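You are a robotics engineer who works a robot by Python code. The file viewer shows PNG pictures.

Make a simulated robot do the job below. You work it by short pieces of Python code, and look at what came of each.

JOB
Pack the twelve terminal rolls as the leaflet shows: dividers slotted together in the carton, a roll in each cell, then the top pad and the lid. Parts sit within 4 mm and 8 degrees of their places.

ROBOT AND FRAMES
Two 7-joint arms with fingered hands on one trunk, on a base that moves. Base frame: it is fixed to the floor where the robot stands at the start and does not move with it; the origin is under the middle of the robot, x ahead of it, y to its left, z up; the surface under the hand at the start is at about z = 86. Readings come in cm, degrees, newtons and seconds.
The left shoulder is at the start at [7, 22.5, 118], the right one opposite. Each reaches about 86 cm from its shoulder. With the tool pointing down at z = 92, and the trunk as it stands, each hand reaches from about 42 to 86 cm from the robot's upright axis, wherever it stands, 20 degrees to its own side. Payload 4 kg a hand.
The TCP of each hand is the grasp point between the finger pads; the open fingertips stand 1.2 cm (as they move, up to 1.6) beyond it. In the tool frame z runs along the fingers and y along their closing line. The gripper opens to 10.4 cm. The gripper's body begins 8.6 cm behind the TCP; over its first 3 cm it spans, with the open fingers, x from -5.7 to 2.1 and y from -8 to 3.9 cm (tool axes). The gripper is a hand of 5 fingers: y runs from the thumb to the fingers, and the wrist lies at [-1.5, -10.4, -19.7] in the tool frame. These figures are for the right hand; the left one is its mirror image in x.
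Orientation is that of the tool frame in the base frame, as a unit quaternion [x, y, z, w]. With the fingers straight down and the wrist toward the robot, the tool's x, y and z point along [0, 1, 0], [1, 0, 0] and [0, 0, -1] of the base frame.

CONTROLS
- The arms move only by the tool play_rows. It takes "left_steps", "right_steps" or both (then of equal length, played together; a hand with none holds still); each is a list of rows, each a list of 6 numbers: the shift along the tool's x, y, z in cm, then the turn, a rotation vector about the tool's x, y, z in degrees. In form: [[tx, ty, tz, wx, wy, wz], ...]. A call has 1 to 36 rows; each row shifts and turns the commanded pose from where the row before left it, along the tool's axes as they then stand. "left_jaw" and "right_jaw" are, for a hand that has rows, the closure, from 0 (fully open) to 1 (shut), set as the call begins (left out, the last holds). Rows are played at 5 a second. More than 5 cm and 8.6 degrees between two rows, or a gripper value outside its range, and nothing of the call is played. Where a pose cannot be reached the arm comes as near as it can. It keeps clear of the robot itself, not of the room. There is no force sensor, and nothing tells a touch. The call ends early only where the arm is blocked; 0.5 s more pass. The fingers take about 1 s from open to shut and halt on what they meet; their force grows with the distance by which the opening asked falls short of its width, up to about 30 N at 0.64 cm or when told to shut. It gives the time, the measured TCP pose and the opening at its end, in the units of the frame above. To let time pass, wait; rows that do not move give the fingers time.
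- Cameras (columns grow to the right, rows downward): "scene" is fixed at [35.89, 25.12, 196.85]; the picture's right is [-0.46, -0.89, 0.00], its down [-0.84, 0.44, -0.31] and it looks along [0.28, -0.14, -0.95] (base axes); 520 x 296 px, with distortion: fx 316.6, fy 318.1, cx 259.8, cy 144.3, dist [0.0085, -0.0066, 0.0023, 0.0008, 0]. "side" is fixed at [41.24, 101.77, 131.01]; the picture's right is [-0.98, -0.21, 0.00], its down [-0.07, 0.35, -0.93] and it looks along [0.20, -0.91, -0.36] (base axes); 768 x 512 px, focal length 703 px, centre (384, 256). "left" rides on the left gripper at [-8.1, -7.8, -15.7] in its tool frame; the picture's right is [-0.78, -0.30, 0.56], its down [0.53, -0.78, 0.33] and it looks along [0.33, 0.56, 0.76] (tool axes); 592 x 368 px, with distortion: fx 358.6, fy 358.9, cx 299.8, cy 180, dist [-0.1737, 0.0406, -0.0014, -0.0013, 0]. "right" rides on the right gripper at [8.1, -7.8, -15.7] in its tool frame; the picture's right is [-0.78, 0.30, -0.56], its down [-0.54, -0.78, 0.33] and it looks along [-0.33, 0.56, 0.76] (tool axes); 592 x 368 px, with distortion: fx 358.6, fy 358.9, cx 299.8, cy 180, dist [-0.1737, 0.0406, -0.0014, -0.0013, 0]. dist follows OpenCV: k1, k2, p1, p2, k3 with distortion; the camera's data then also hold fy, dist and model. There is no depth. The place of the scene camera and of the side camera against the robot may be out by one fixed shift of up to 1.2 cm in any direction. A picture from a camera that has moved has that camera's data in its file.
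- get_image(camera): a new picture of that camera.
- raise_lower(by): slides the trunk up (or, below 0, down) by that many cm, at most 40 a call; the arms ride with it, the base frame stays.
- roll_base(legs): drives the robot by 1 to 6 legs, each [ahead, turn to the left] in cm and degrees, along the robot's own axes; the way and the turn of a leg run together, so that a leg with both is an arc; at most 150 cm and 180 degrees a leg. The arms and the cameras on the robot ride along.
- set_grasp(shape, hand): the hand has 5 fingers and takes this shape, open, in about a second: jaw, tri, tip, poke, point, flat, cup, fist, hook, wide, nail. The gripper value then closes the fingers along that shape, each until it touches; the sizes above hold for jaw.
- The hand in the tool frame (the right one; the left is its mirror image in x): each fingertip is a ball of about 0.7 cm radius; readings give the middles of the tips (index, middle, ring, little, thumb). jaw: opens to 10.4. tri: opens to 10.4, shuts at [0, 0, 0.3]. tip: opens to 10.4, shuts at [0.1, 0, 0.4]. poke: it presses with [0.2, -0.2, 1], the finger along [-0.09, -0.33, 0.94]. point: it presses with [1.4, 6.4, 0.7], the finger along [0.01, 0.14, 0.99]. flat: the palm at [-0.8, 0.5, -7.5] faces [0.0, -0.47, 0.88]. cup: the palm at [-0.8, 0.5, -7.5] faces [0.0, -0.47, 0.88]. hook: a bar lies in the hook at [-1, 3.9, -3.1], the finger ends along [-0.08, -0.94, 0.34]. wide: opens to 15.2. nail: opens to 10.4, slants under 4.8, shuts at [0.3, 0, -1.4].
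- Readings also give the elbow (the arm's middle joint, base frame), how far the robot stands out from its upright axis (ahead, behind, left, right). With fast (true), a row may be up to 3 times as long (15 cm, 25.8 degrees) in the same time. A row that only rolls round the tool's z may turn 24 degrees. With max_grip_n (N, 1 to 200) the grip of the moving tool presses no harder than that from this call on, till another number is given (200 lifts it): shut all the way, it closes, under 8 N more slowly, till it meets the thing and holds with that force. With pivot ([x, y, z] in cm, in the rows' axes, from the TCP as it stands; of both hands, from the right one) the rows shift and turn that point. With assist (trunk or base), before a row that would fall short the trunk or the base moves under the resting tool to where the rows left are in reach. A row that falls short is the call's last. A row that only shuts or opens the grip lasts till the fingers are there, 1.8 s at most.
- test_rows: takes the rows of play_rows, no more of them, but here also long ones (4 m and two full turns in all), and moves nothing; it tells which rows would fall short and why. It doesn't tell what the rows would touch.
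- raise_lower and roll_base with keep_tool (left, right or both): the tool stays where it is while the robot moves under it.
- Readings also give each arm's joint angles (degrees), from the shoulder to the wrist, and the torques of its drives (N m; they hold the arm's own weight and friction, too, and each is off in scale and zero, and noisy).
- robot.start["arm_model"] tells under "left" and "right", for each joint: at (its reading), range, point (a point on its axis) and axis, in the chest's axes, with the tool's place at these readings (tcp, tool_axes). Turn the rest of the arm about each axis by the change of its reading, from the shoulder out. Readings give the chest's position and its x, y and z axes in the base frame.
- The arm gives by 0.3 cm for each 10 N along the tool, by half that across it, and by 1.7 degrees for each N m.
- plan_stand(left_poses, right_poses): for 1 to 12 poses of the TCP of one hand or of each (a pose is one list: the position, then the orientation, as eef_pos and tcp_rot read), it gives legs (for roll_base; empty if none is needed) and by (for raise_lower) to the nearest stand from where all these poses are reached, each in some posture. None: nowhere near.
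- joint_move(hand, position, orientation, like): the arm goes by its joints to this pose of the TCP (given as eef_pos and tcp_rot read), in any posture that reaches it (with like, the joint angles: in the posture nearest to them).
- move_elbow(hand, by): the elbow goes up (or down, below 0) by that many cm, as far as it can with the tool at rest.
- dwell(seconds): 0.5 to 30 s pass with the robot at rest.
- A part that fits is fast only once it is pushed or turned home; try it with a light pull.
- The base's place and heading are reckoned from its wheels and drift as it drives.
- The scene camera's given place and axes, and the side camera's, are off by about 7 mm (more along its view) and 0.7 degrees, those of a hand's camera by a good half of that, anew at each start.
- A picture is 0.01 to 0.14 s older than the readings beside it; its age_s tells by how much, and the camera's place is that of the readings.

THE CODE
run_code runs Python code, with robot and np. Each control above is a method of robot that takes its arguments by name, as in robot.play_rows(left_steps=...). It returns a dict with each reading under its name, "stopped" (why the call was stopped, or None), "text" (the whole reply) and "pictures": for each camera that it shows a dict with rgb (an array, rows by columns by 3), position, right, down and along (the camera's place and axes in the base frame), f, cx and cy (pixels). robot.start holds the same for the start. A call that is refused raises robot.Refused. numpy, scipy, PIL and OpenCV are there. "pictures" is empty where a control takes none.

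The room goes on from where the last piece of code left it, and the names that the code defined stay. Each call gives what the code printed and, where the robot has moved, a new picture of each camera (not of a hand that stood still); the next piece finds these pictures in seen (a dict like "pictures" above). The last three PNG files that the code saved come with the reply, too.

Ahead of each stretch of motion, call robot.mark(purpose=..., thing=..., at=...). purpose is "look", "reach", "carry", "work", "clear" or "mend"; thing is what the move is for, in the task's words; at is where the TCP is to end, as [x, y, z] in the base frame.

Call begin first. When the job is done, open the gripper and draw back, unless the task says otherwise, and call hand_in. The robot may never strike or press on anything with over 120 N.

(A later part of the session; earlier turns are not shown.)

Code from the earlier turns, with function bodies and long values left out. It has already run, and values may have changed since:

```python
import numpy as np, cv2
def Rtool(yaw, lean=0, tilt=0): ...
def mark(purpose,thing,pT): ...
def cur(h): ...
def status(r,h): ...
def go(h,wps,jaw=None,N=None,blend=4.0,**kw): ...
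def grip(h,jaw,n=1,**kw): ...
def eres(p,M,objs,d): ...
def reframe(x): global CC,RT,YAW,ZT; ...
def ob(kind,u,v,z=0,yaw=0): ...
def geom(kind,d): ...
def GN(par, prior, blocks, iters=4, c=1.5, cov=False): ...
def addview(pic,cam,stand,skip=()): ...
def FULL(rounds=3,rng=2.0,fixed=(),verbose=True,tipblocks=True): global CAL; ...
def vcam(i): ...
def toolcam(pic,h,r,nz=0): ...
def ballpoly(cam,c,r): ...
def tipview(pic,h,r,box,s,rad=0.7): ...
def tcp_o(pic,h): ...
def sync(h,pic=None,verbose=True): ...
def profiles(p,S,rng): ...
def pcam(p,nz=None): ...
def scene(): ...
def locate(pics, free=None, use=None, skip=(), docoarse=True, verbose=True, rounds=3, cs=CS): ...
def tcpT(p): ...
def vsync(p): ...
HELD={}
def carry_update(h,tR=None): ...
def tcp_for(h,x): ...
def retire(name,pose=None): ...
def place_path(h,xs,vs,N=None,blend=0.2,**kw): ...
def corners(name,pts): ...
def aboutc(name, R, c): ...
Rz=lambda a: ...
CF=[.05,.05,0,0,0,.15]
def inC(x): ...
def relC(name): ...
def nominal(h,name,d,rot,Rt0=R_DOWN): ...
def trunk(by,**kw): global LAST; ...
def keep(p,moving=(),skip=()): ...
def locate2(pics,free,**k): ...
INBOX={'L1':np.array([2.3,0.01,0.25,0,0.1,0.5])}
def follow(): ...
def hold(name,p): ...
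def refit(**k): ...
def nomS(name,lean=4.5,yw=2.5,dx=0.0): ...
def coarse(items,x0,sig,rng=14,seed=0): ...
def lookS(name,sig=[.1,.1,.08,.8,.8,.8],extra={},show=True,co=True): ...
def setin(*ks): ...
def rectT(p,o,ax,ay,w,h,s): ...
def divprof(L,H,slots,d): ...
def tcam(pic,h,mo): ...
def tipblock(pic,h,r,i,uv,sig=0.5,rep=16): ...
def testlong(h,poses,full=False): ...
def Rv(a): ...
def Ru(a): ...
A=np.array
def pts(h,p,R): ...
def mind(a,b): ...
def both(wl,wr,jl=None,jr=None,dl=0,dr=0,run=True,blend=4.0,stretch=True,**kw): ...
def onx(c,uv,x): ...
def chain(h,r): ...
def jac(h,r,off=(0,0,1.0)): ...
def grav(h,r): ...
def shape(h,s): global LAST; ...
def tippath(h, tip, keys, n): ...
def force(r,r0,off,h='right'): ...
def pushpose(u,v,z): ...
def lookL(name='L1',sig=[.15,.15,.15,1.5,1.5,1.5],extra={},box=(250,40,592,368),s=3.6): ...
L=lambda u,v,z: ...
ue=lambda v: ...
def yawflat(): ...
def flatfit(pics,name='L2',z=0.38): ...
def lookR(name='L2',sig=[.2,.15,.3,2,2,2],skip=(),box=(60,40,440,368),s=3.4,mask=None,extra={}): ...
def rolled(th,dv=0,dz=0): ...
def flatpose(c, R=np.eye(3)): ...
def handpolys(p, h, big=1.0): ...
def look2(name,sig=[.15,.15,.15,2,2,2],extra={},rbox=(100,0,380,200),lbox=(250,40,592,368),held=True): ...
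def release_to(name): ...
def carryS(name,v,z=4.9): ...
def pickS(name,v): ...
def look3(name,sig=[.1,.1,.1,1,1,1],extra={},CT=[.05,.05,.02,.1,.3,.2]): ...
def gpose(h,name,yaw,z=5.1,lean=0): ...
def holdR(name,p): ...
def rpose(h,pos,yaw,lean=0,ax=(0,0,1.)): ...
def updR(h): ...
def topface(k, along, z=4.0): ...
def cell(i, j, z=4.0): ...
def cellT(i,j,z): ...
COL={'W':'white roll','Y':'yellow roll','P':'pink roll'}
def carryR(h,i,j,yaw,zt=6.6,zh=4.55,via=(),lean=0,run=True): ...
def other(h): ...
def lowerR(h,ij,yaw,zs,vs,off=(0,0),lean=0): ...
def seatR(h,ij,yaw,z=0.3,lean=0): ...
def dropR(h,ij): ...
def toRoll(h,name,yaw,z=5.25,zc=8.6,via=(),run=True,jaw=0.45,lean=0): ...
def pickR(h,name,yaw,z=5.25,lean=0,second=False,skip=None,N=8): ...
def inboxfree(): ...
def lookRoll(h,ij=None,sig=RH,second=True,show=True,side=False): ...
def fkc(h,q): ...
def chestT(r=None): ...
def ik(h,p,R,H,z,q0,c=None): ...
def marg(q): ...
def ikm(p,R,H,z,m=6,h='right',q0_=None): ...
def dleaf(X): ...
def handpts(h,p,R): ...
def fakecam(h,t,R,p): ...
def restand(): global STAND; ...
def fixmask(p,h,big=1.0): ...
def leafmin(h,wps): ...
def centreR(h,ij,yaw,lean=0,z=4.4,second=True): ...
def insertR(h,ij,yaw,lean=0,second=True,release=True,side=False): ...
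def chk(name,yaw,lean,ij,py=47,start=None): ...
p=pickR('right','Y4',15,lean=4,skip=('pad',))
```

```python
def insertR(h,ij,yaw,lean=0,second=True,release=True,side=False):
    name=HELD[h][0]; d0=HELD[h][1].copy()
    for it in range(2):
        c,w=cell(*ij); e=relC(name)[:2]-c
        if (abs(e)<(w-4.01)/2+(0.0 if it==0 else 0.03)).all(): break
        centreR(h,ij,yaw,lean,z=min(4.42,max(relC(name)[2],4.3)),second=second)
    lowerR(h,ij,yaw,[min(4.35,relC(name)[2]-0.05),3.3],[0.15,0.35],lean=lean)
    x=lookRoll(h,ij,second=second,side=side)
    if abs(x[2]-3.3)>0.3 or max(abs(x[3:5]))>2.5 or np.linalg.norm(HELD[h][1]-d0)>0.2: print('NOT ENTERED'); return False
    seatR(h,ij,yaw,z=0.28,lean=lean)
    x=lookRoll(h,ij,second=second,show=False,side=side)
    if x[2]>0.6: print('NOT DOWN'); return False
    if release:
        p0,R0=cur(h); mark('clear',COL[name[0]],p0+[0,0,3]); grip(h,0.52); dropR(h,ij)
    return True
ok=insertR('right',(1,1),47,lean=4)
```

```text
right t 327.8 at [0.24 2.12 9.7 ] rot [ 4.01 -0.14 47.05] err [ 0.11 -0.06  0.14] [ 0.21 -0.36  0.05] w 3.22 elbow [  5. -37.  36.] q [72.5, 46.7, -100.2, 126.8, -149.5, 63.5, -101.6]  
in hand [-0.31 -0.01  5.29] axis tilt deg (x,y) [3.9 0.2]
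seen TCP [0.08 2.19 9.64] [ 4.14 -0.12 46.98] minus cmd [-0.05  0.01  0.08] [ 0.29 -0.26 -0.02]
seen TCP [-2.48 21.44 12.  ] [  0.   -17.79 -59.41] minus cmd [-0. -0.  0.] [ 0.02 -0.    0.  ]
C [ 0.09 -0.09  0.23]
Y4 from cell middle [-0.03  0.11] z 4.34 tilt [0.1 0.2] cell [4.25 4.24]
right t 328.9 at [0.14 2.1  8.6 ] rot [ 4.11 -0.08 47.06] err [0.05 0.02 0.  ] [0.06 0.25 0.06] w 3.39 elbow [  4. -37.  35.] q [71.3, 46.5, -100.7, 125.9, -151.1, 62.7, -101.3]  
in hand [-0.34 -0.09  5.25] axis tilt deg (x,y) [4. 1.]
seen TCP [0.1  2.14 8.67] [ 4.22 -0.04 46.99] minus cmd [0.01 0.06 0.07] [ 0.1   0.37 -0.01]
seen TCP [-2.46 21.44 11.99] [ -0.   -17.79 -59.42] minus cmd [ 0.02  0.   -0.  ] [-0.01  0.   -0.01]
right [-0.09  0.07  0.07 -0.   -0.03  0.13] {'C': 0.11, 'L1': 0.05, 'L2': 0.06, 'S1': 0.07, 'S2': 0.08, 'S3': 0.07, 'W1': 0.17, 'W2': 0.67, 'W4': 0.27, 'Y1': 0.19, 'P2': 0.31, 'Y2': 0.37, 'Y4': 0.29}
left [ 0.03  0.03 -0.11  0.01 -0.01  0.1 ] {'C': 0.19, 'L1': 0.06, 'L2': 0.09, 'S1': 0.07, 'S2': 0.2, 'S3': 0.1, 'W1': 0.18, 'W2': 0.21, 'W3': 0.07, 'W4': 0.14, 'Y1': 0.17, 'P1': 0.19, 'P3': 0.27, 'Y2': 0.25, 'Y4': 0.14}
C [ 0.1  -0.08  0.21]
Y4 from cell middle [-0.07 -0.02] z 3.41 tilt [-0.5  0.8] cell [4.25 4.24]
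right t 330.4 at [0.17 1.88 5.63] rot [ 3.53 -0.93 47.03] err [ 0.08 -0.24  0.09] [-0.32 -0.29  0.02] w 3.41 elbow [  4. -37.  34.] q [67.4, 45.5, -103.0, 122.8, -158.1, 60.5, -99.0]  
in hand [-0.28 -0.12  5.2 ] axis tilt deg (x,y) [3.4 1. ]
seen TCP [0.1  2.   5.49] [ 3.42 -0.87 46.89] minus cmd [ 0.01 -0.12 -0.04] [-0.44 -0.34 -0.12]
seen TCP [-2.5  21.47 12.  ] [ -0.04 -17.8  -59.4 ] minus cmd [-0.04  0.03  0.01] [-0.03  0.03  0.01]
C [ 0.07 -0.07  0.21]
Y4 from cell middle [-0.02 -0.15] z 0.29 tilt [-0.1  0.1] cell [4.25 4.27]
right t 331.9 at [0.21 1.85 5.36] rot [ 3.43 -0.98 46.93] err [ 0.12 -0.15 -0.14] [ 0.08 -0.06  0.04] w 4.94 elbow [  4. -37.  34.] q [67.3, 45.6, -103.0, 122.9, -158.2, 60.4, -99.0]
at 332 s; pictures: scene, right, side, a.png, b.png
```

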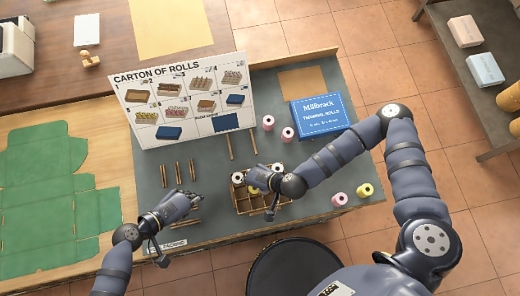

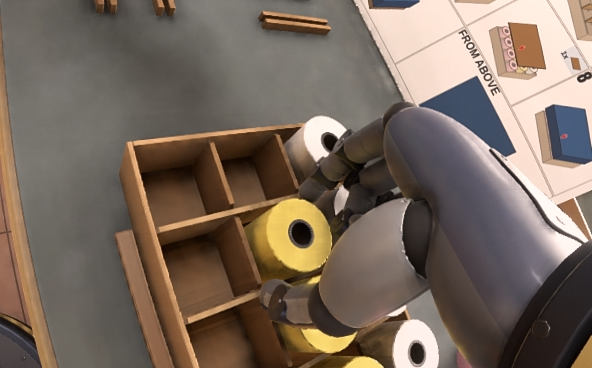

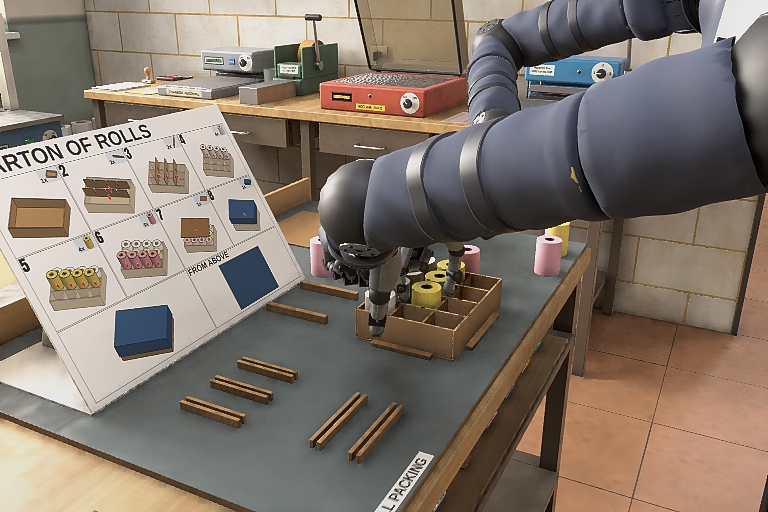

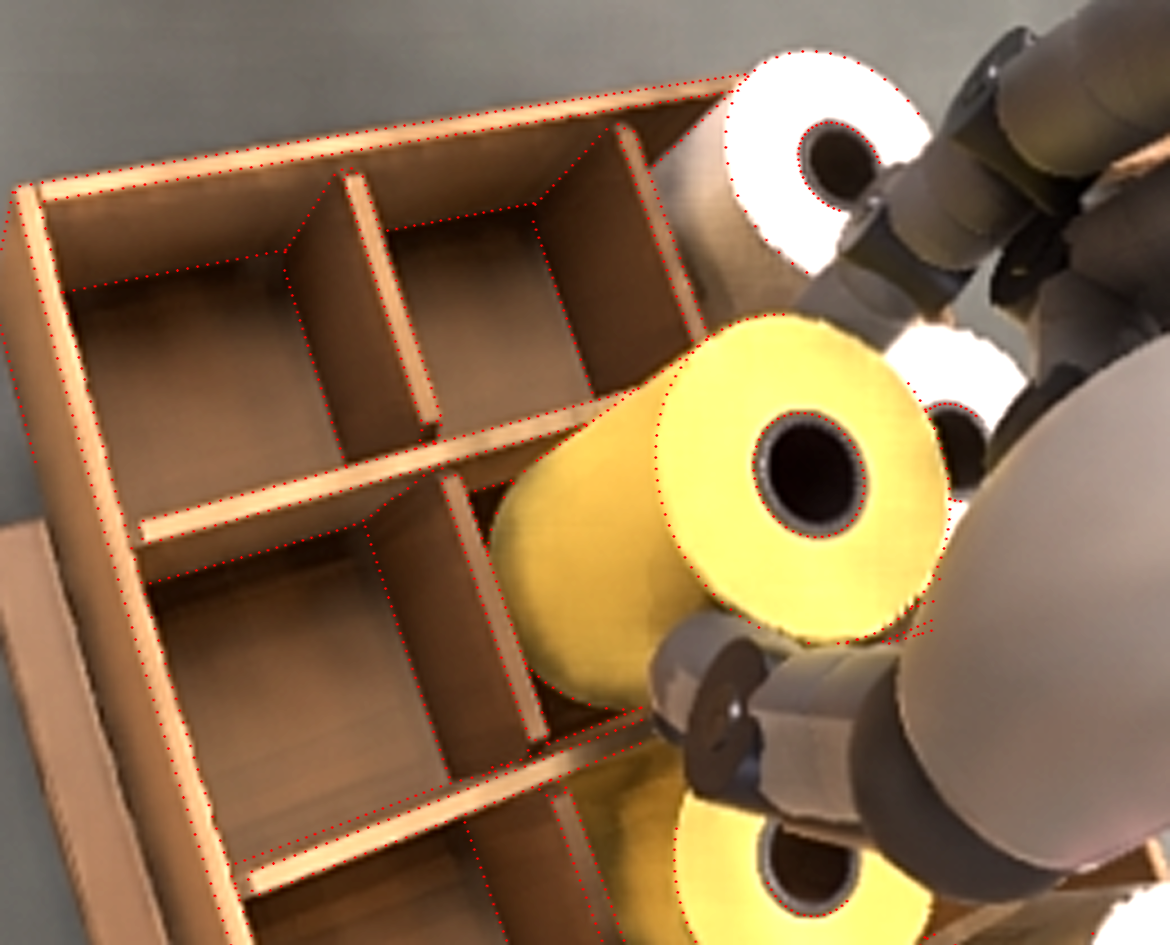

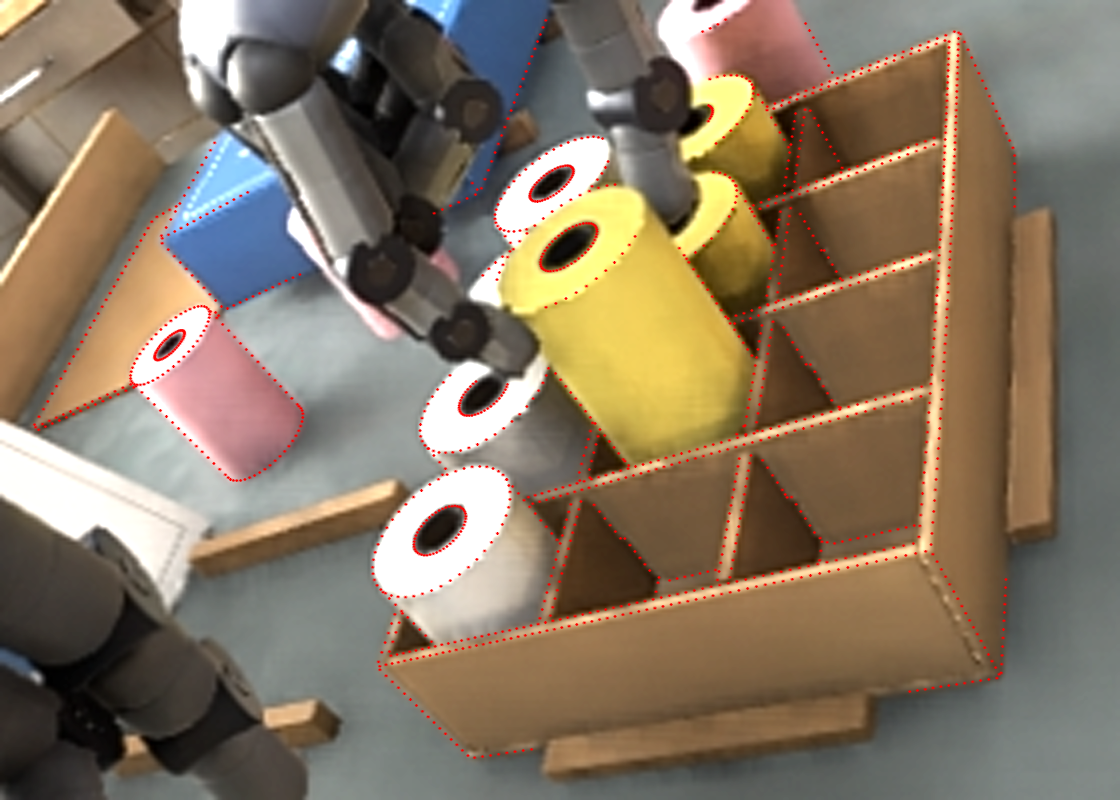

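```python
via=[(A([2,-18,9.0]),Rtool(52,14),3.5,6)]
p0,R0=cur('right'); pg,Rg=gpose('right','Y3',60,5.25,18); Rp=Rtool(50,18); c=cellT(1,0,5.5)
t=testlong('right',[(p0+[0,0,3.4],R0),via[0][:2],(pg+[0,0,3.5],Rg),(pg,Rg),(pg+[0,0,7],Rg),(A([2,-18,12.3]),Rtool(55,18)),(c+[0,0,6.8],Rp),(c,Rp)],full=True)
if 'every row' in t['text'] and toRoll('right','Y3',60,jaw=None,lean=18,run=False,zc=8.9,via=via):
    toRoll('right','Y3',60,jaw=None,lean=18,zc=8.9,via=via)
```

```text
right hand would fall short: row 7, 8 (row 7: joint 1, 2, 5 at its end (1 is at the shoulder); short by 2.8 cm and 0.0 degrees; another posture of the arm reaches the last pose; with assist the robot looks for a place from which the rows are in reach)
right fingertips at the last pose, as now bent (base frame): [[58.3, 21.9, 92.0], [56.7, 17.8, 96.7], [57.6, 16.2, 97.1], [58.2, 15.0, 97.4], [53.0, 18.1, 92.1]]
at 332 s; pictures: scene, side
```

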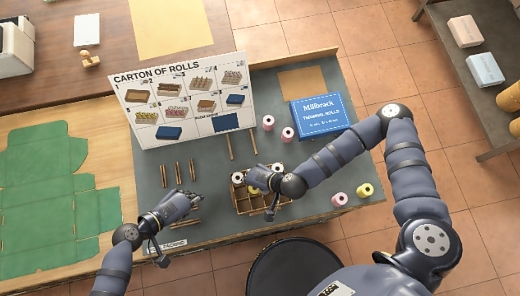

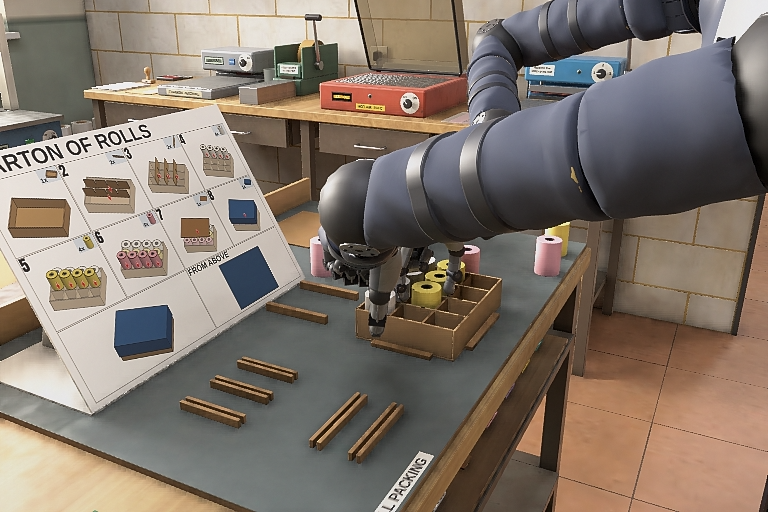

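```python
ql=A([80,50,-105,105,60,-35,20.])
print('left from here')
for name in('Y3','P4'):
    for yaw,lean in[(-45,0),(-30,0),(-15,0),(0,0),(-45,-12),(-20,-12)]:
        pg,Rg=gpose('left',name,yaw,5.25,lean); qs=[ikm(pg+[0,0,z],Rg,28.85,43,m=3,h='left',q0_=ql) for z in(0,7)]
        print(name,yaw,lean,[round(float(q[1]),1) for q in qs],qs[0][0].round(0),qs[1][0].round(0))
print('right, turned back')
for H in(-10,0,8):
  for name in('Y3','P4'):
    for yaw,lean in[(15,12),(30,0),(30,12),(45,0),(45,12),(0,12)]:
        pg,Rg=gpose('right',name,yaw,5.25,lean); qs=[ikm(pg+[0,0,z],Rg,H,43,m=3) for z in(0,7)]
        if max(q[1] for q in qs)<0.2: print(H,name,yaw,lean,qs[0][0].round(0),qs[1][0].round(0))
```

```text
left from here
Y3 -45 0 [5.2, 6.6] [ 30. -20. -90.  87.  15. -65.  26.] [ 42. -20. -90.  95.  24. -69.  34.]
Y3 -30 0 [6.0, 7.6] [ 23. -20. -90.  89.   1. -71.  39.] [ 35. -20. -90.  97.  11. -77.  45.]
Y3 -15 0 [7.2, 9.0] [ 17. -20. -90.  89. -11. -76.  50.] [ 27. -20. -90.  98.  -2. -83.  53.]
Y3 0 0 [8.8, 10.7] [ 12. -20. -90.  90. -21. -81.  61.] [ 18. -20. -90.  99. -15. -88.  61.]
Y3 -45 -12 [3.9, 4.9] [ 37. -20. -90.  83.  31. -58.  30.] [ 49. -20. -90.  91.  39. -61.  39.]
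Y3 -20 -12 [4.3, 5.8] [ 26. -20. -90.  87.   6. -68.  54.] [ 38. -20. -90.  96.  15. -74.  61.]
P4 -45 0 [0.0, 0.0] [ 52. -17. -99.  93.  30. -66.  42.] [ 70. -20. -99.  99.  42. -66.  52.]
P4 -30 0 [0.0, 0.6] [  53.  -20. -103.   94.   24.  -74.   62.] [ 47. -20. -90. 100.  21. -86.  50.]
P4 -15 0 [0.3, 2.1] [ 27. -20. -90.  92.  -1. -87.  52.] [ 40. -20. -90. 102.  11. -94.  59.]
P4 0 0 [2.0, 4.0] [ 22. -20. -90.  93. -11. -93.  62.] [  34.  -20.  -90.  103.    0. -101.   67.]
P4 -45 -12 [0.0, 0.0] [  58.  -14. -101.   91.   44.  -53.   44.] [  75.  -16. -102.   97.   54.  -51.   55.]
P4 -20 -12 [0.0, 0.0] [  54.  -16. -103.   96.   24.  -69.   76.] [  68.  -19. -101.  102.   35.  -72.   83.]
right, turned back
-10 Y3 15 12 [  57.   69.  -95.  129. -150.   38. -118.] [  69.   74.  -95.  137. -136.   44. -123.]
-10 Y3 30 0 [  59.   67.  -96.  131. -149.   43. -136.] [  71.   71.  -96.  138. -136.   48. -139.]
-10 Y3 30 12 [  61.   69.  -97.  124. -126.   31. -150.] [  71.   73.  -95.  131. -115.   38. -152.]
-10 Y3 45 0 [  62.   67.  -97.  126. -130.   35. -164.] [  73.   71.  -96.  133. -118.   42. -166.]
-10 Y3 0 12 [  38.   67.  -77.  133. -161.   53. -104.] [  65.   71.  -94.  141. -150.   56. -100.]
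-10 P4 15 12 [  53.   54.  -94.  133. -161.   56. -105.] [  65.   55.  -94.  141. -149.   61. -105.]
-10 P4 30 0 [  56.   50.  -96.  134. -159.   59. -122.] [  68.   51.  -96.  141. -147.   65. -121.]
-10 P4 30 12 [  58.   55.  -96.  129. -147.   44. -126.] [  69.   58.  -95.  137. -136.   49. -126.]
-10 P4 45 0 [  59.   52.  -97.  131. -147.   48. -142.] [  71.   54.  -96.  138. -136.   53. -141.]
-10 P4 45 12 [  62.   55.  -97.  125. -126.   37. -153.] [  72.   57.  -96.  132. -117.   43. -152.]
0 Y3 30 12 [  55.   83.  -97.  130. -137.   25. -140.] [  67.   89.  -96.  137. -119.   33. -150.]
0 Y3 45 0 [  56.   81.  -97.  132. -139.   30. -155.] [  68.   87.  -96.  139. -122.   37. -164.]
0 P4 45 12 [  57.   68.  -97.  131. -135.   34. -145.] [  69.   72.  -96.  139. -123.   40. -147.]
8 Y3 30 12 [  49.   94.  -98.  133. -152.   19. -125.] [  61.  103.  -96.  141. -123.   26. -148.]
8 Y3 45 12 [ -29.   99.  -20.  128. -112.    9. -169.] [ -18.  118.  -29.  135. -144.   -2. -125.]
at 332 s; pictures: none, as the robot has not moved
```

```python
p0,R0=cur('right'); pg,Rg=gpose('right','Y3',30,5.25,12); mark('reach','yellow roll',pg)
pre=(A([1,-22,9.3]),Rtool(36,12))
print([ikm(pre[0],pre[1],H,43,m=3) for H in(28.85,12,-4)])
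go('right',[(p0+[0,0,3.7],None,1.6,1.0),(pre[0],pre[1],4)])
r=robot.roll_base(legs=[[0,-33]],keep_tool='both'); LAST=r; print(r['stopped'],r['robot x, y, heading']); status(r,'left'); status(r,'right')
if not r['stopped']: pics=restand()
```

```text
[(array([  57.13,   99.43,  -97.67,  137.2 , -150.18,   27.07, -113.62]), np.float64(0.000396689379060168)), (array([  66.08,   73.81,  -95.48,  128.79, -134.01,   37.36, -128.73]), np.float64(9.713644651333945e-05)), (array([  70.92,   50.3 ,  -95.56,  117.15, -123.95,   40.99, -139.08]), np.float64(7.7799989927091e-05))]
right t 334.5 at [  1.14 -22.05   9.2 ] rot [12.03 -0.06 35.91] err [ 0.14 -0.05 -0.1 ] [ 0.06 -0.03 -0.09] w 4.97 elbow [-14. -58.  45.] q [62.4, 98.7, -103.8, 136.8, -152.2, 27.3, -112.7]  
None [9.73, 14.06, -19.2]
left t 340.0 at [-2.42 21.46 11.99] rot [  0.01 -17.88 -59.42] err [ 0.08 -0.01 -0.01] [-0.04 -0.08  0.  ] w 4.96 elbow [-34.  44.  44.] q [71.9, 98.0, -104.4, 112.7, 150.4, -31.8, -92.7]  
right t 340.0 at [  1.26 -22.04   9.23] rot [12.01  0.15 36.28] err [ 0.26 -0.04 -0.07] [-0.08  0.13  0.28] w 4.97 elbow [-18. -60.  37.] q [75.5, 49.2, -101.8, 116.7, -124.9, 37.9, -136.1]  
coarse [-0.04  0.34  0.55]
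left nz [-0.05  0.1  -0.14  0.   -0.09 -0.06] {'C': (228, 0.22), 'L1': (30, 0.05), 'L2': (101, 0.07), 'S1': (35, 0.07), 'S2': (2, 0.06), 'S3': (4, 0.16), 'W1': (105, 0.2), 'W2': (100, 0.14), 'W3': (98, 0.18), 'W4': (99, 0.23), 'Y1': (100, 0.14), 'P1': (143, 0.18), 'P2': (143, 0.15), 'P3': (28, 0.14), 'Y2': (98, 0.21), 'Y4': (108, 0.83), 'lid': (111, 0.29)}
right nz [-0.07  0.02  0.05 -0.04  0.06 -0.05] {'C': (316, 0.24), 'L1': (29, 0.13), 'L2': (100, 0.13), 'S1': (28, 0.34), 'S2': (91, 0.24), 'S3': (73, 0.09), 'W2': (1, 0.56), 'W3': (93, 0.69), 'W4': (103, 0.65), 'Y1': (106, 0.54), 'P1': (119, 0.3), 'P2': (127, 0.25), 'P3': (141, 0.78), 'Y2': (100, 0.55), 'P4': (2, 0.47), 'Y4': (13, 1.19), 'lid': (53, 0.1)}
stand 3 [-0.06  0.51  0.63] [-0.   -0.01 -0.01  0.    0.01 -0.  ]
left nz [-0.08  0.01 -0.02  0.05 -0.04 -0.01] {'C': (228, 0.21), 'L1': (30, 0.05), 'L2': (99, 0.08), 'S1': (35, 0.08), 'S2': (2, 0.06), 'S3': (4, 0.15), 'W1': (105, 0.2), 'W2': (100, 0.14), 'W3': (98, 0.18), 'W4': (99, 0.23), 'Y1': (100, 0.14), 'P1': (143, 0.18), 'P2': (143, 0.15), 'P3': (28, 0.13), 'Y2': (98, 0.21), 'Y4': (108, 0.83), 'lid': (111, 0.28)}
right nz [ 0.02  0.12  0.04 -0.08  0.1   0.01] {'C': (314, 0.24), 'L1': (29, 0.13), 'L2': (100, 0.13), 'S1': (28, 0.37), 'S2': (91, 0.25), 'S3': (73, 0.09), 'W2': (1, 0.56), 'W3': (93, 0.69), 'W4': (103, 0.67), 'Y1': (107, 0.56), 'P1': (120, 0.31), 'P2': (127, 0.23), 'P3': (141, 0.75), 'Y2': (100, 0.55), 'P4': (2, 0.45), 'Y4': (13, 1.2), 'lid': (53, 0.1)}
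stand 3 [-0.06  0.51  0.64] [-0.   -0.01 -0.01  0.    0.01  0.  ]
left nz [-0.08  0.01 -0.02  0.05 -0.04 -0.01] {'C': (228, 0.21), 'L1': (30, 0.05), 'L2': (99, 0.08), 'S1': (35, 0.08), 'S2': (2, 0.06), 'S3': (4, 0.15), 'W1': (105, 0.2), 'W2': (100, 0.14), 'W3': (98, 0.18), 'W4': (99, 0.23), 'Y1': (100, 0.14), 'P1': (143, 0.18), 'P2': (143, 0.15), 'P3': (28, 0.13), 'Y2': (98, 0.21), 'Y4': (108, 0.83), 'lid': (111, 0.28)}
right nz [ 0.02  0.13  0.04 -0.08  0.11  0.01] {'C': (314, 0.24), 'L1': (29, 0.14), 'L2': (100, 0.13), 'S1': (28, 0.37), 'S2': (91, 0.25), 'S3': (73, 0.09), 'W2': (1, 0.56), 'W3': (93, 0.7), 'W4': (103, 0.68), 'Y1': (107, 0.56), 'P1': (120, 0.31), 'P2': (127, 0.23), 'P3': (141, 0.74), 'Y2': (100, 0.55), 'P4': (2, 0.45), 'Y4': (13, 1.2), 'lid': (53, 0.1)}
seen TCP [-2.51 21.48 12.01] [  0.07 -17.81 -59.56] minus cmd [-0.1   0.04  0.02] [ 0.09 -0.02  0.04]
seen TCP [  1.05 -22.04   9.17] [11.91  0.12 36.11] minus cmd [-0.1   0.02 -0.06] [-0.06 -0.08 -0.  ]
chest [-43.04 -10.97  43.39] -4.305994797304552
at 340 s; pictures: scene, right, side
```

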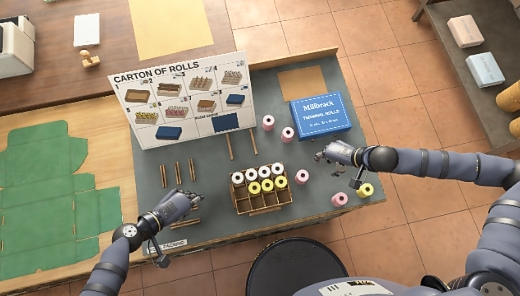

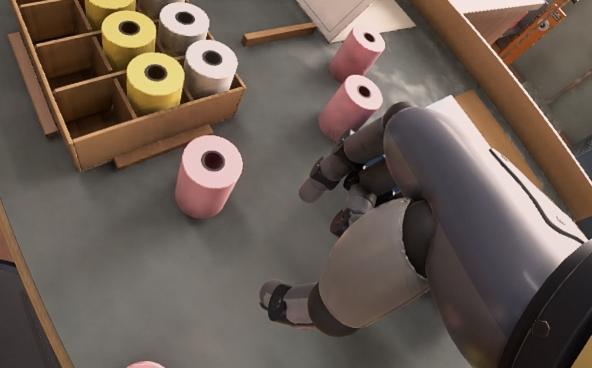

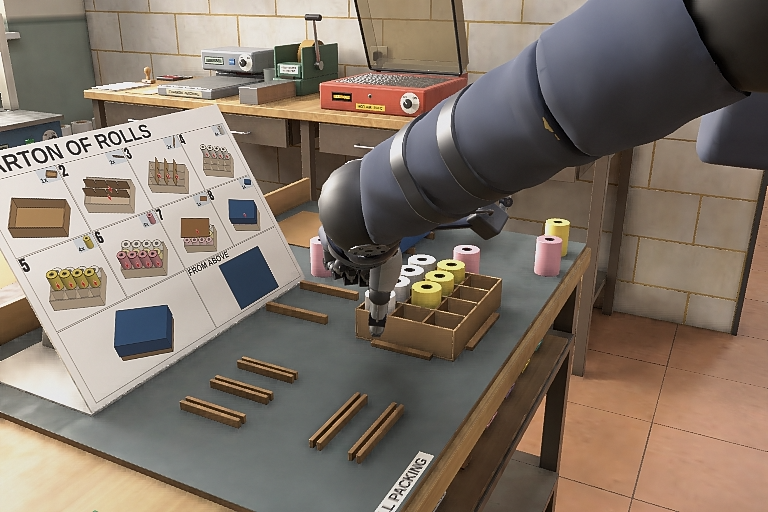

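```python
locate2(pics,free={'C':CF,**inboxfree()},skip=('pad',)); setin(*list(INBOX)); [vsync(q) for q in pics]
pg,Rg=gpose('right','Y3',30,5.25,12); mark('reach','yellow roll',pg); p0,R0=cur('right')
Rp=Rtool(48,12); c=cellT(1,0,5.5)
t=testlong('right',[(pg+[0,0,3.7],Rg),(pg,Rg),(pg+[0,0,7],Rg),(c+[0,0,6.8],Rp),(c,Rp)])
if 'every row' in t['text']:
    go('right',[(pg+[0,0,3.7],Rg,3.5,1.2),(pg+[0,0,2.1],None,1.3)])
    p=pickR('right','Y3',30,lean=12,skip=('pad',))
    carryR('right',1,0,48,zt=7.0,lean=12,zh=4.6)
    x=lookRoll('right',(1,0))
```

```text
left nz [-0.04  0.02  0.04  0.08 -0.11  0.11] {'C': (230, 0.17), 'L1': (31, 0.05), 'L2': (104, 0.09), 'S1': (38, 0.07), 'S2': (2, 0.33), 'S3': (4, 0.3), 'W1': (105, 0.12), 'W2': (95, 0.15), 'W3': (95, 0.19), 'W4': (98, 0.2), 'Y1': (100, 0.15), 'P1': (143, 0.18), 'P2': (143, 0.17), 'P3': (27, 0.3), 'Y2': (94, 0.15), 'Y4': (103, 0.16), 'lid': (110, 0.31)}
right nz [-0.06  0.08 -0.01 -0.15  0.19  0.09] {'C': (323, 0.1), 'L1': (31, 0.14), 'L2': (101, 0.09), 'S1': (28, 0.1), 'S2': (91, 0.07), 'S3': (78, 0.08), 'W2': (1, 0.36), 'W3': (90, 0.2), 'W4': (104, 0.15), 'Y1': (105, 0.17), 'P1': (123, 0.34), 'P2': (128, 0.18), 'P3': (139, 0.27), 'Y2': (99, 0.2), 'P4': (7, 0.1), 'Y4': (18, 0.16), 'lid': (53, 0.1)}
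  C [ 0.08 -0.02  0.    0.    0.    0.07] +- [0.01 0.01 0.   0.   0.   0.04]
  L1 [ 2.33 -0.11  0.24 -0.03 -0.02  0.19] +- [0.03 0.04 0.01 0.05 0.51 0.1 ]
  L2 [-2.18 -0.09  0.23 -0.05 -0.38  0.39] +- [0.02 0.03 0.01 0.05 0.31 0.07]
  S3 [ 0.06 -0.1   0.24  0.14  0.09  0.19] +- [0.03 0.03 0.01 0.35 0.1  0.2 ]
  S2 [ 0.1  -4.63  0.26 -0.04  0.06  0.49] +- [0.02 0.02 0.01 0.31 0.1  0.17]
  S1 [ 0.03  4.44  0.23 -0.38 -0.01  0.38] +- [0.03 0.02 0.01 0.42 0.09 0.24]
  W3 [ 4.64 -2.3   0.25  0.    0.    0.06] +- [0.01 0.01 0.   0.   0.   0.  ]
  W2 [4.68 2.09 0.25 0.   0.   0.15] +- [0.02 0.02 0.   0.   0.   0.  ]
  W1 [4.62 6.78 0.25 0.   0.   0.24] +- [0.02 0.02 0.   0.   0.   0.  ]
  W4 [ 4.77 -6.87  0.25  0.    0.    0.14] +- [0.01 0.01 0.   0.   0.   0.  ]
  Y1 [ 0.15 -6.97  0.25  0.    0.    0.2 ] +- [0.01 0.01 0.   0.   0.   0.  ]
  Y2 [ 0.02 -2.28  0.25  0.    0.    0.08] +- [0.01 0.01 0.   0.   0.   0.  ]
  Y4 [0.07 2.02 0.25 0.   0.   0.  ] +- [0.02 0.02 0.   0.   0.   0.  ]
seen TCP [-2.48 21.46 11.97] [  0.22 -17.83 -59.65] minus cmd [ 0.03 -0.03 -0.04] [ 0.05 -0.13 -0.05]
seen TCP [  0.99 -21.99   9.19] [11.87  0.13 35.99] minus cmd [-0.06  0.05  0.03] [-0.04 -0.02 -0.13]
every row is in reach
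right t 342.1 at [ -8.23 -34.84   7.51] rot [11.99  0.18 30.42] err [ 0.24 -0.17  0.18] [-0.1   0.15  0.42] w 4.97 elbow [-33. -66.  40.] q [69.6, 78.5, -106.1, 129.7, -128.3, 27.9, -145.3]  
right nz [-0.01  0.03 -0.07 -0.04  0.02  0.15] {'C': (21, 0.5), 'P2': (14, 0.31), 'P3': (56, 0.18), 'P4': (144, 0.31), 'Y3': (127, 0.43), 'lid': (174, 0.09)}
  Y3 [ -8.53 -34.55   0.     0.     0.     0.09] +- [0.01 0.01 0.   0.   0.   0.  ]
seen TCP [ -8.46 -34.84   7.43] [12.16  0.11 30.26] minus cmd [ 0.02 -0.17  0.1 ] [0.08 0.17 0.26]
right t 343.3 at [ -8.34 -34.59   5.08] rot [12.06  0.13 30.  ] err [ 0.12  0.08 -0.15] [-0.02  0.14  0.  ] w 4.97 elbow [-32. -66.  39.] q [65.4, 76.3, -105.8, 127.4, -135.4, 26.0, -140.1]  
right t 344.4 at [ -8.34 -34.61   5.09] rot [11.97  0.06 29.99] err [ 0.12  0.06 -0.14] [-0.06  0.03 -0.01] w 3.79 elbow [-32. -66.  39.] q [65.4, 76.3, -105.8, 127.4, -135.4, 26.0, -140.1]  
right nz [ 0.01  0.09 -0.03 -0.1  -0.04  0.11] {'P3': (39, 0.2), 'P4': (156, 0.22), 'Y3': (125, 0.32), 'lid': (177, 0.11)}
  Y3 [ -8.53 -34.57   0.     0.07   0.02   0.09] +- [0.02 0.02 0.03 0.21 0.19 0.  ]
in hand [-1.04 -0.01  5.01] axis tilt deg (x,y) [12.  -0.1]
seen TCP [ -8.5  -34.59   5.12] [12.12  0.08 29.86] minus cmd [-0.04  0.08 -0.11] [ 0.07  0.13 -0.14]
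[-0.07, 2.44, 0.36] [-0.02, -2.54, 0.34] 
right t 348.8 at [0.06 6.85 9.7 ] rot [12.03 -0.25 47.88] err [ 0.    0.06 -0.02] [ 0.25 -0.26 -0.12] w 3.6 elbow [ -6. -36.  34.] q [72.7, 1.6, -97.6, 90.5, -127.2, 47.8, -128.1]  
in hand [-1.06 -0.04  4.99] axis tilt deg (x,y) [12.   0.1]
seen TCP [0.01 6.95 9.69] [12.05 -0.12 47.89] minus cmd [-0.05  0.16 -0.02] [ 0.17 -0.15 -0.11]
seen TCP [-2.52 21.52 12.  ] [  0.19 -17.77 -59.6 ] minus cmd [-0.05  0.06  0.03] [0.04 0.05 0.05]
right [-0.06  0.   -0.04  0.03  0.1  -0.  ] {'C': 0.11, 'L1': 0.14, 'L2': 0.1, 'S1': 0.02, 'S3': 0.26, 'W1': 0.62, 'W3': 0.36, 'Y3': 0.21, 'Y4': 0.55}
left [-0.05 -0.01 -0.03  0.03 -0.09  0.08] {'C': 0.14, 'L1': 0.21, 'L2': 0.09, 'S1': 0.14, 'S2': 0.16, 'S3': 0.12, 'W1': 0.11, 'W3': 0.09, 'W4': 0.19, 'Y1': 0.19, 'P1': 0.2, 'P2': 0.15, 'P3': 0.21, 'Y2': 0.14, 'Y3': 0.17, 'Y4': 0.24}
C [ 0.05 -0.02  0.18]
Y3 from cell middle [-0.02  0.13] z 4.59 tilt [ 0.  -0.1] cell [4.27 4.36]
at 349 s; pictures: scene, right, side, a.png, b.png
```

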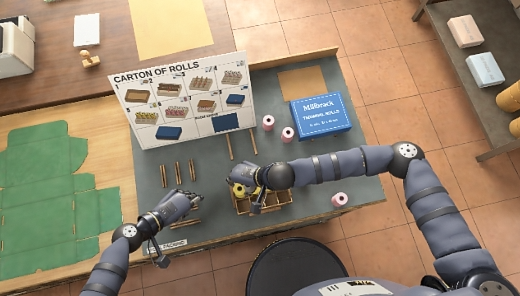

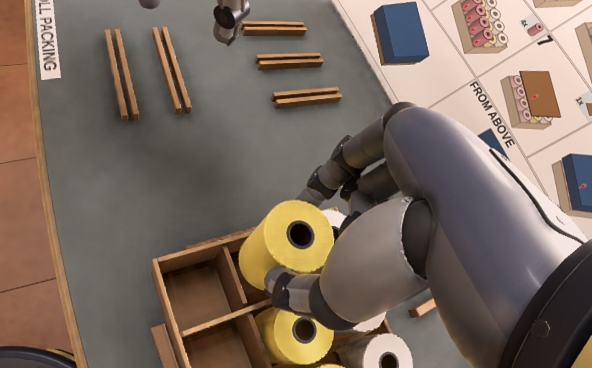

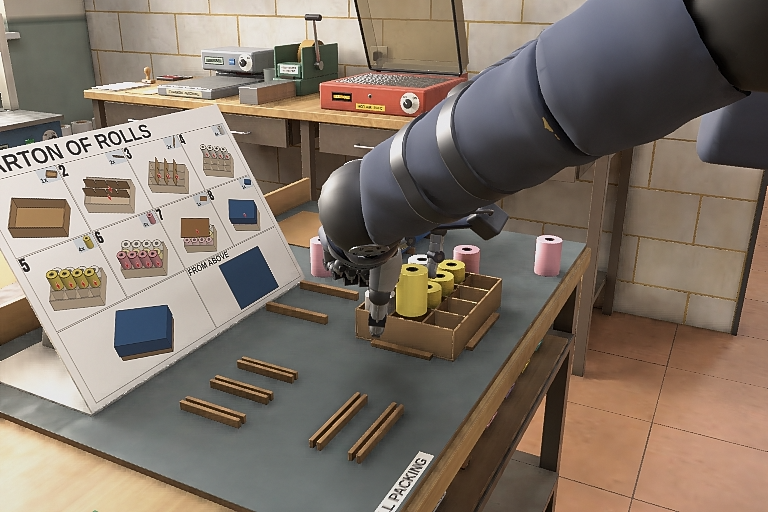

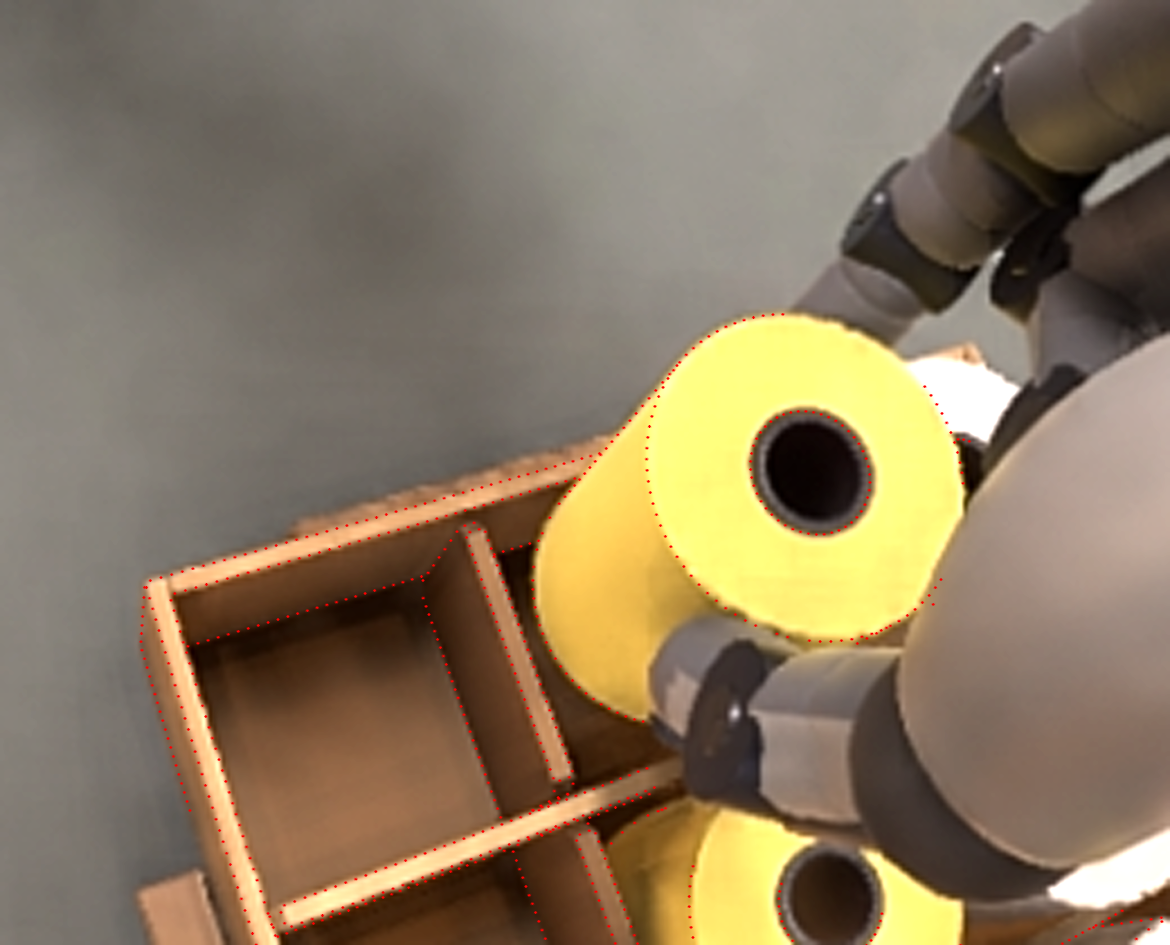

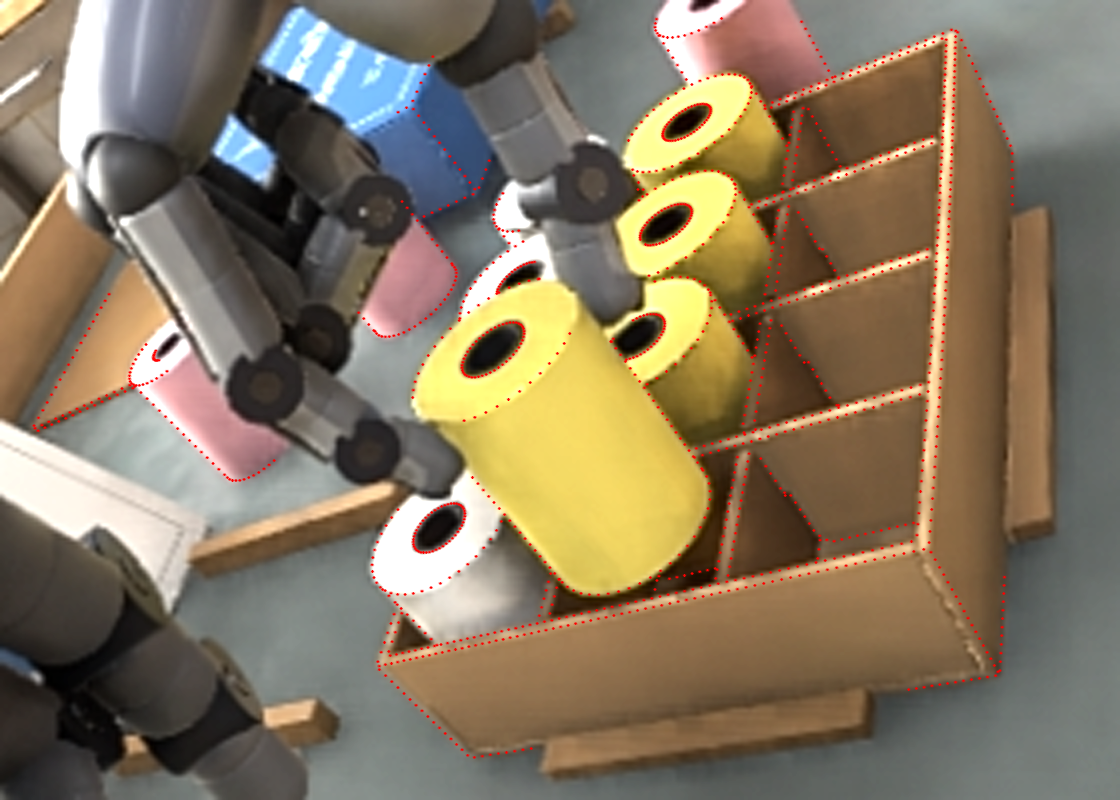

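```python
if insertR('right',(1,0),48,lean=12):
    p0,R0=cur('right'); pg,Rg=gpose('right','P4',42,5.25,12); Rp=Rtool(47,12); c=cellT(2,3,5.5)
    t=testlong('right',[(p0+[0,0,3.4],R0),(pg+[0,0,3.7],Rg),(pg,Rg),(pg+[0,0,7],Rg),(c+[0,0,6.8],Rp),(c,Rp)])
    if 'every row' in t['text']:
        toRoll('right','P4',42,jaw=None,lean=12,zc=8.9)
        p=pickR('right','P4',42,lean=12,skip=('pad',))
        carryR('right',2,3,47,zt=6.6,lean=12,zh=4.6)
        x=lookRoll('right',(2,3))
```

```text
right t 350.7 at [0.22 6.81 8.36] rot [12.03 -0.25 47.88] err [ 0.18 -0.01 -0.05] [ 0.1  -0.17 -0.12] w 3.6 elbow [ -7. -36.  33.] q [71.5, 1.6, -98.5, 89.4, -128.2, 46.5, -128.4]  
in hand [-1.07 -0.04  5.  ] axis tilt deg (x,y) [12.1  0.1]
seen TCP [0.07 6.81 8.4 ] [12.06 -0.22 47.89] minus cmd [ 0.03 -0.01 -0.  ] [ 0.1  -0.12 -0.11]
seen TCP [-2.54 21.51 12.01] [  0.17 -17.74 -59.55] minus cmd [-0.02 -0.01  0.01] [0.01 0.03 0.04]
right [-0.04 -0.07 -0.07  0.02  0.08  0.05] {'C': 0.1, 'L1': 0.17, 'L2': 0.08, 'S1': 0.06, 'S3': 0.33, 'W1': 1.0, 'W2': 0.05, 'W3': 0.35, 'Y2': 0.2, 'Y3': 0.28, 'Y4': 0.56}
left [-0.04 -0.04 -0.04 -0.01 -0.08  0.05] {'C': 0.14, 'L1': 0.11, 'L2': 0.11, 'S1': 0.12, 'S2': 0.15, 'S3': 0.03, 'W1': 0.19, 'W2': 0.05, 'W3': 0.11, 'W4': 0.11, 'Y1': 0.18, 'P1': 0.24, 'P2': 0.19, 'P3': 0.19, 'Y2': 0.17, 'Y3': 0.14, 'Y4': 0.47}
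C [ 0.05 -0.03  0.23]
Y3 from cell middle [0.05 0.02] z 3.29 tilt [-0.  -0.2] cell [4.27 4.36]
right t 351.9 at [0.25 6.65 5.44] rot [11.97  0.05 48.42] err [ 0.22 -0.14  0.04] [-0.29 -0.05  0.42] w 3.6 elbow [ -7. -35.  31.] q [68.9, 1.1, -100.4, 86.4, -129.9, 43.5, -129.5]  
in hand [-1.07 -0.03  5.  ] axis tilt deg (x,y) [12.1  0.1]
seen TCP [0.07 6.7  5.41] [12.1  -0.12 48.41] minus cmd [ 0.03 -0.09  0.02] [-0.08 -0.06  0.41]
seen TCP [-2.56 21.51 12.03] [  0.18 -17.73 -59.54] minus cmd [-0.02  0.    0.02] [0.01 0.   0.01]
C [ 0.04 -0.04  0.26]
Y3 from cell middle [ 0.05 -0.08] z 0.3 tilt [-0.  -0.1] cell [4.27 4.37]
right t 353.5 at [0.27 6.62 5.48] rot [12.12  0.   48.42] err [ 0.2  -0.08  0.07] [-0.07  0.09  0.  ] w 4.92 elbow [ -7. -36.  31.] q [68.9, 1.2, -100.4, 86.5, -130.0, 43.5, -129.5]  
every row is in reach
right t 356.8 at [ -9.35 -25.35   7.4 ] rot [11.83  0.27 41.78] err [ 0.09 -0.1   0.07] [-0.3   0.09 -0.21] w 4.95 elbow [-25. -64.  37.] q [70.3, 62.7, -107.1, 131.8, -136.7, 34.9, -136.5]  
right nz [-0.14  0.06  0.1  -0.05  0.11 -0.03] {'C': (153, 0.14), 'L1': (7, 0.03), 'L2': (33, 0.15), 'S2': (49, 0.1), 'S3': (1, 0.05), 'W4': (61, 0.28), 'Y1': (79, 0.7), 'P1': (123, 0.28), 'P2': (149, 0.18), 'P3': (152, 0.21), 'P4': (125, 0.35), 'lid': (135, 0.17)}
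  P4 [ -9.53 -25.16   0.     0.     0.     0.09] +- [0.01 0.02 0.   0.   0.   0.  ]
seen TCP [ -9.46 -25.35   7.34] [11.86  0.21 41.62] minus cmd [-0.02 -0.09  0.01] [-0.25  0.06 -0.38]
right t 358.1 at [ -9.43 -25.3    5.39] rot [11.89  0.1  42.44] err [ 0.02 -0.04  0.16] [-0.15  0.    0.44] w 4.95 elbow [-25. -63.  37.] q [68.9, 61.4, -108.9, 129.5, -139.9, 32.7, -135.5]  
right t 359.2 at [ -9.44 -25.3    5.36] rot [11.89  0.1  42.44] err [ 0.01 -0.04  0.13] [-0.15  0.    0.44] w 3.77 elbow [-25. -63.  37.] q [68.8, 61.4, -108.9, 129.5, -139.9, 32.7, -135.5]  
right nz [-0.11  0.1  -0.02 -0.25  0.07  0.03] {'C': (139, 0.15), 'L1': (8, 0.06), 'L2': (20, 0.18), 'S2': (11, 0.48), 'W4': (14, 0.24), 'Y1': (17, 0.82), 'P1': (82, 0.26), 'P2': (152, 0.19), 'P3': (157, 0.28), 'P4': (124, 0.28), 'lid': (155, 0.21)}
  P4 [ -9.65 -25.25   0.    -0.15  -0.07   0.09] +- [0.02 0.02 0.03 0.21 0.19 0.  ]
in hand [-1.02 -0.    5.26] axis tilt deg (x,y) [12.  -0.2]
seen TCP [ -9.58 -25.3    5.37] [11.9   0.2  42.22] minus cmd [-0.14 -0.03  0.14] [-0.21  0.08  0.22]
[-0.08, 2.4, 0.46] [-0.05, -2.63, 0.29] 
right t 362.2 at [-4.18 -7.07 10.03] rot [12.13 -0.13 47.22] err [ 0.22 -0.06  0.07] [ 0.26 -0.14  0.22] w 3.65 elbow [-10. -49.  35.] q [73.6, 26.4, -100.8, 116.3, -133.7, 47.1, -123.9]  
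in hand [-1.1  -0.03  5.27] axis tilt deg (x,y) [12.1 -0. ]
seen TCP [-4.21 -6.99  9.93] [12.29 -0.26 47.05] minus cmd [ 0.19  0.01 -0.03] [ 0.47 -0.11  0.05]
seen TCP [-2.53 21.51 11.98] [  0.14 -17.82 -59.57] minus cmd [ 0.02  0.   -0.05] [-0.09 -0.01 -0.04]
right [-0.09 -0.02  0.18  0.09 -0.09  0.1 ] {'C': 0.17, 'L1': 0.14, 'L2': 0.1, 'S1': 0.06, 'S2': 0.11, 'S3': 0.07, 'W1': 0.19, 'W2': 0.15, 'Y1': 0.26, 'P1': 0.13, 'P3': 0.34, 'Y2': 0.22, 'P4': 0.27, 'Y3': 0.17, 'Y4': 0.17}
left [-0.03  0.03 -0.02  0.07 -0.09  0.01] {'C': 0.22, 'L1': 0.21, 'L2': 0.12, 'S1': 0.06, 'S2': 0.05, 'S3': 0.05, 'W1': 0.17, 'W2': 0.17, 'W3': 0.15, 'W4': 0.15, 'Y1': 0.18, 'P1': 0.17, 'P2': 0.16, 'P3': 0.19, 'Y2': 0.14, 'P4': 0.09, 'Y3': 0.17, 'Y4': 0.16}
C [ 0.05 -0.03  0.19]
P4 from cell middle [ 0.24 -0.02] z 4.55 tilt [ 0.3 -0.1] cell [4.32 4.18]
at 362 s; pictures: scene, right, side, a.png, b.png
```

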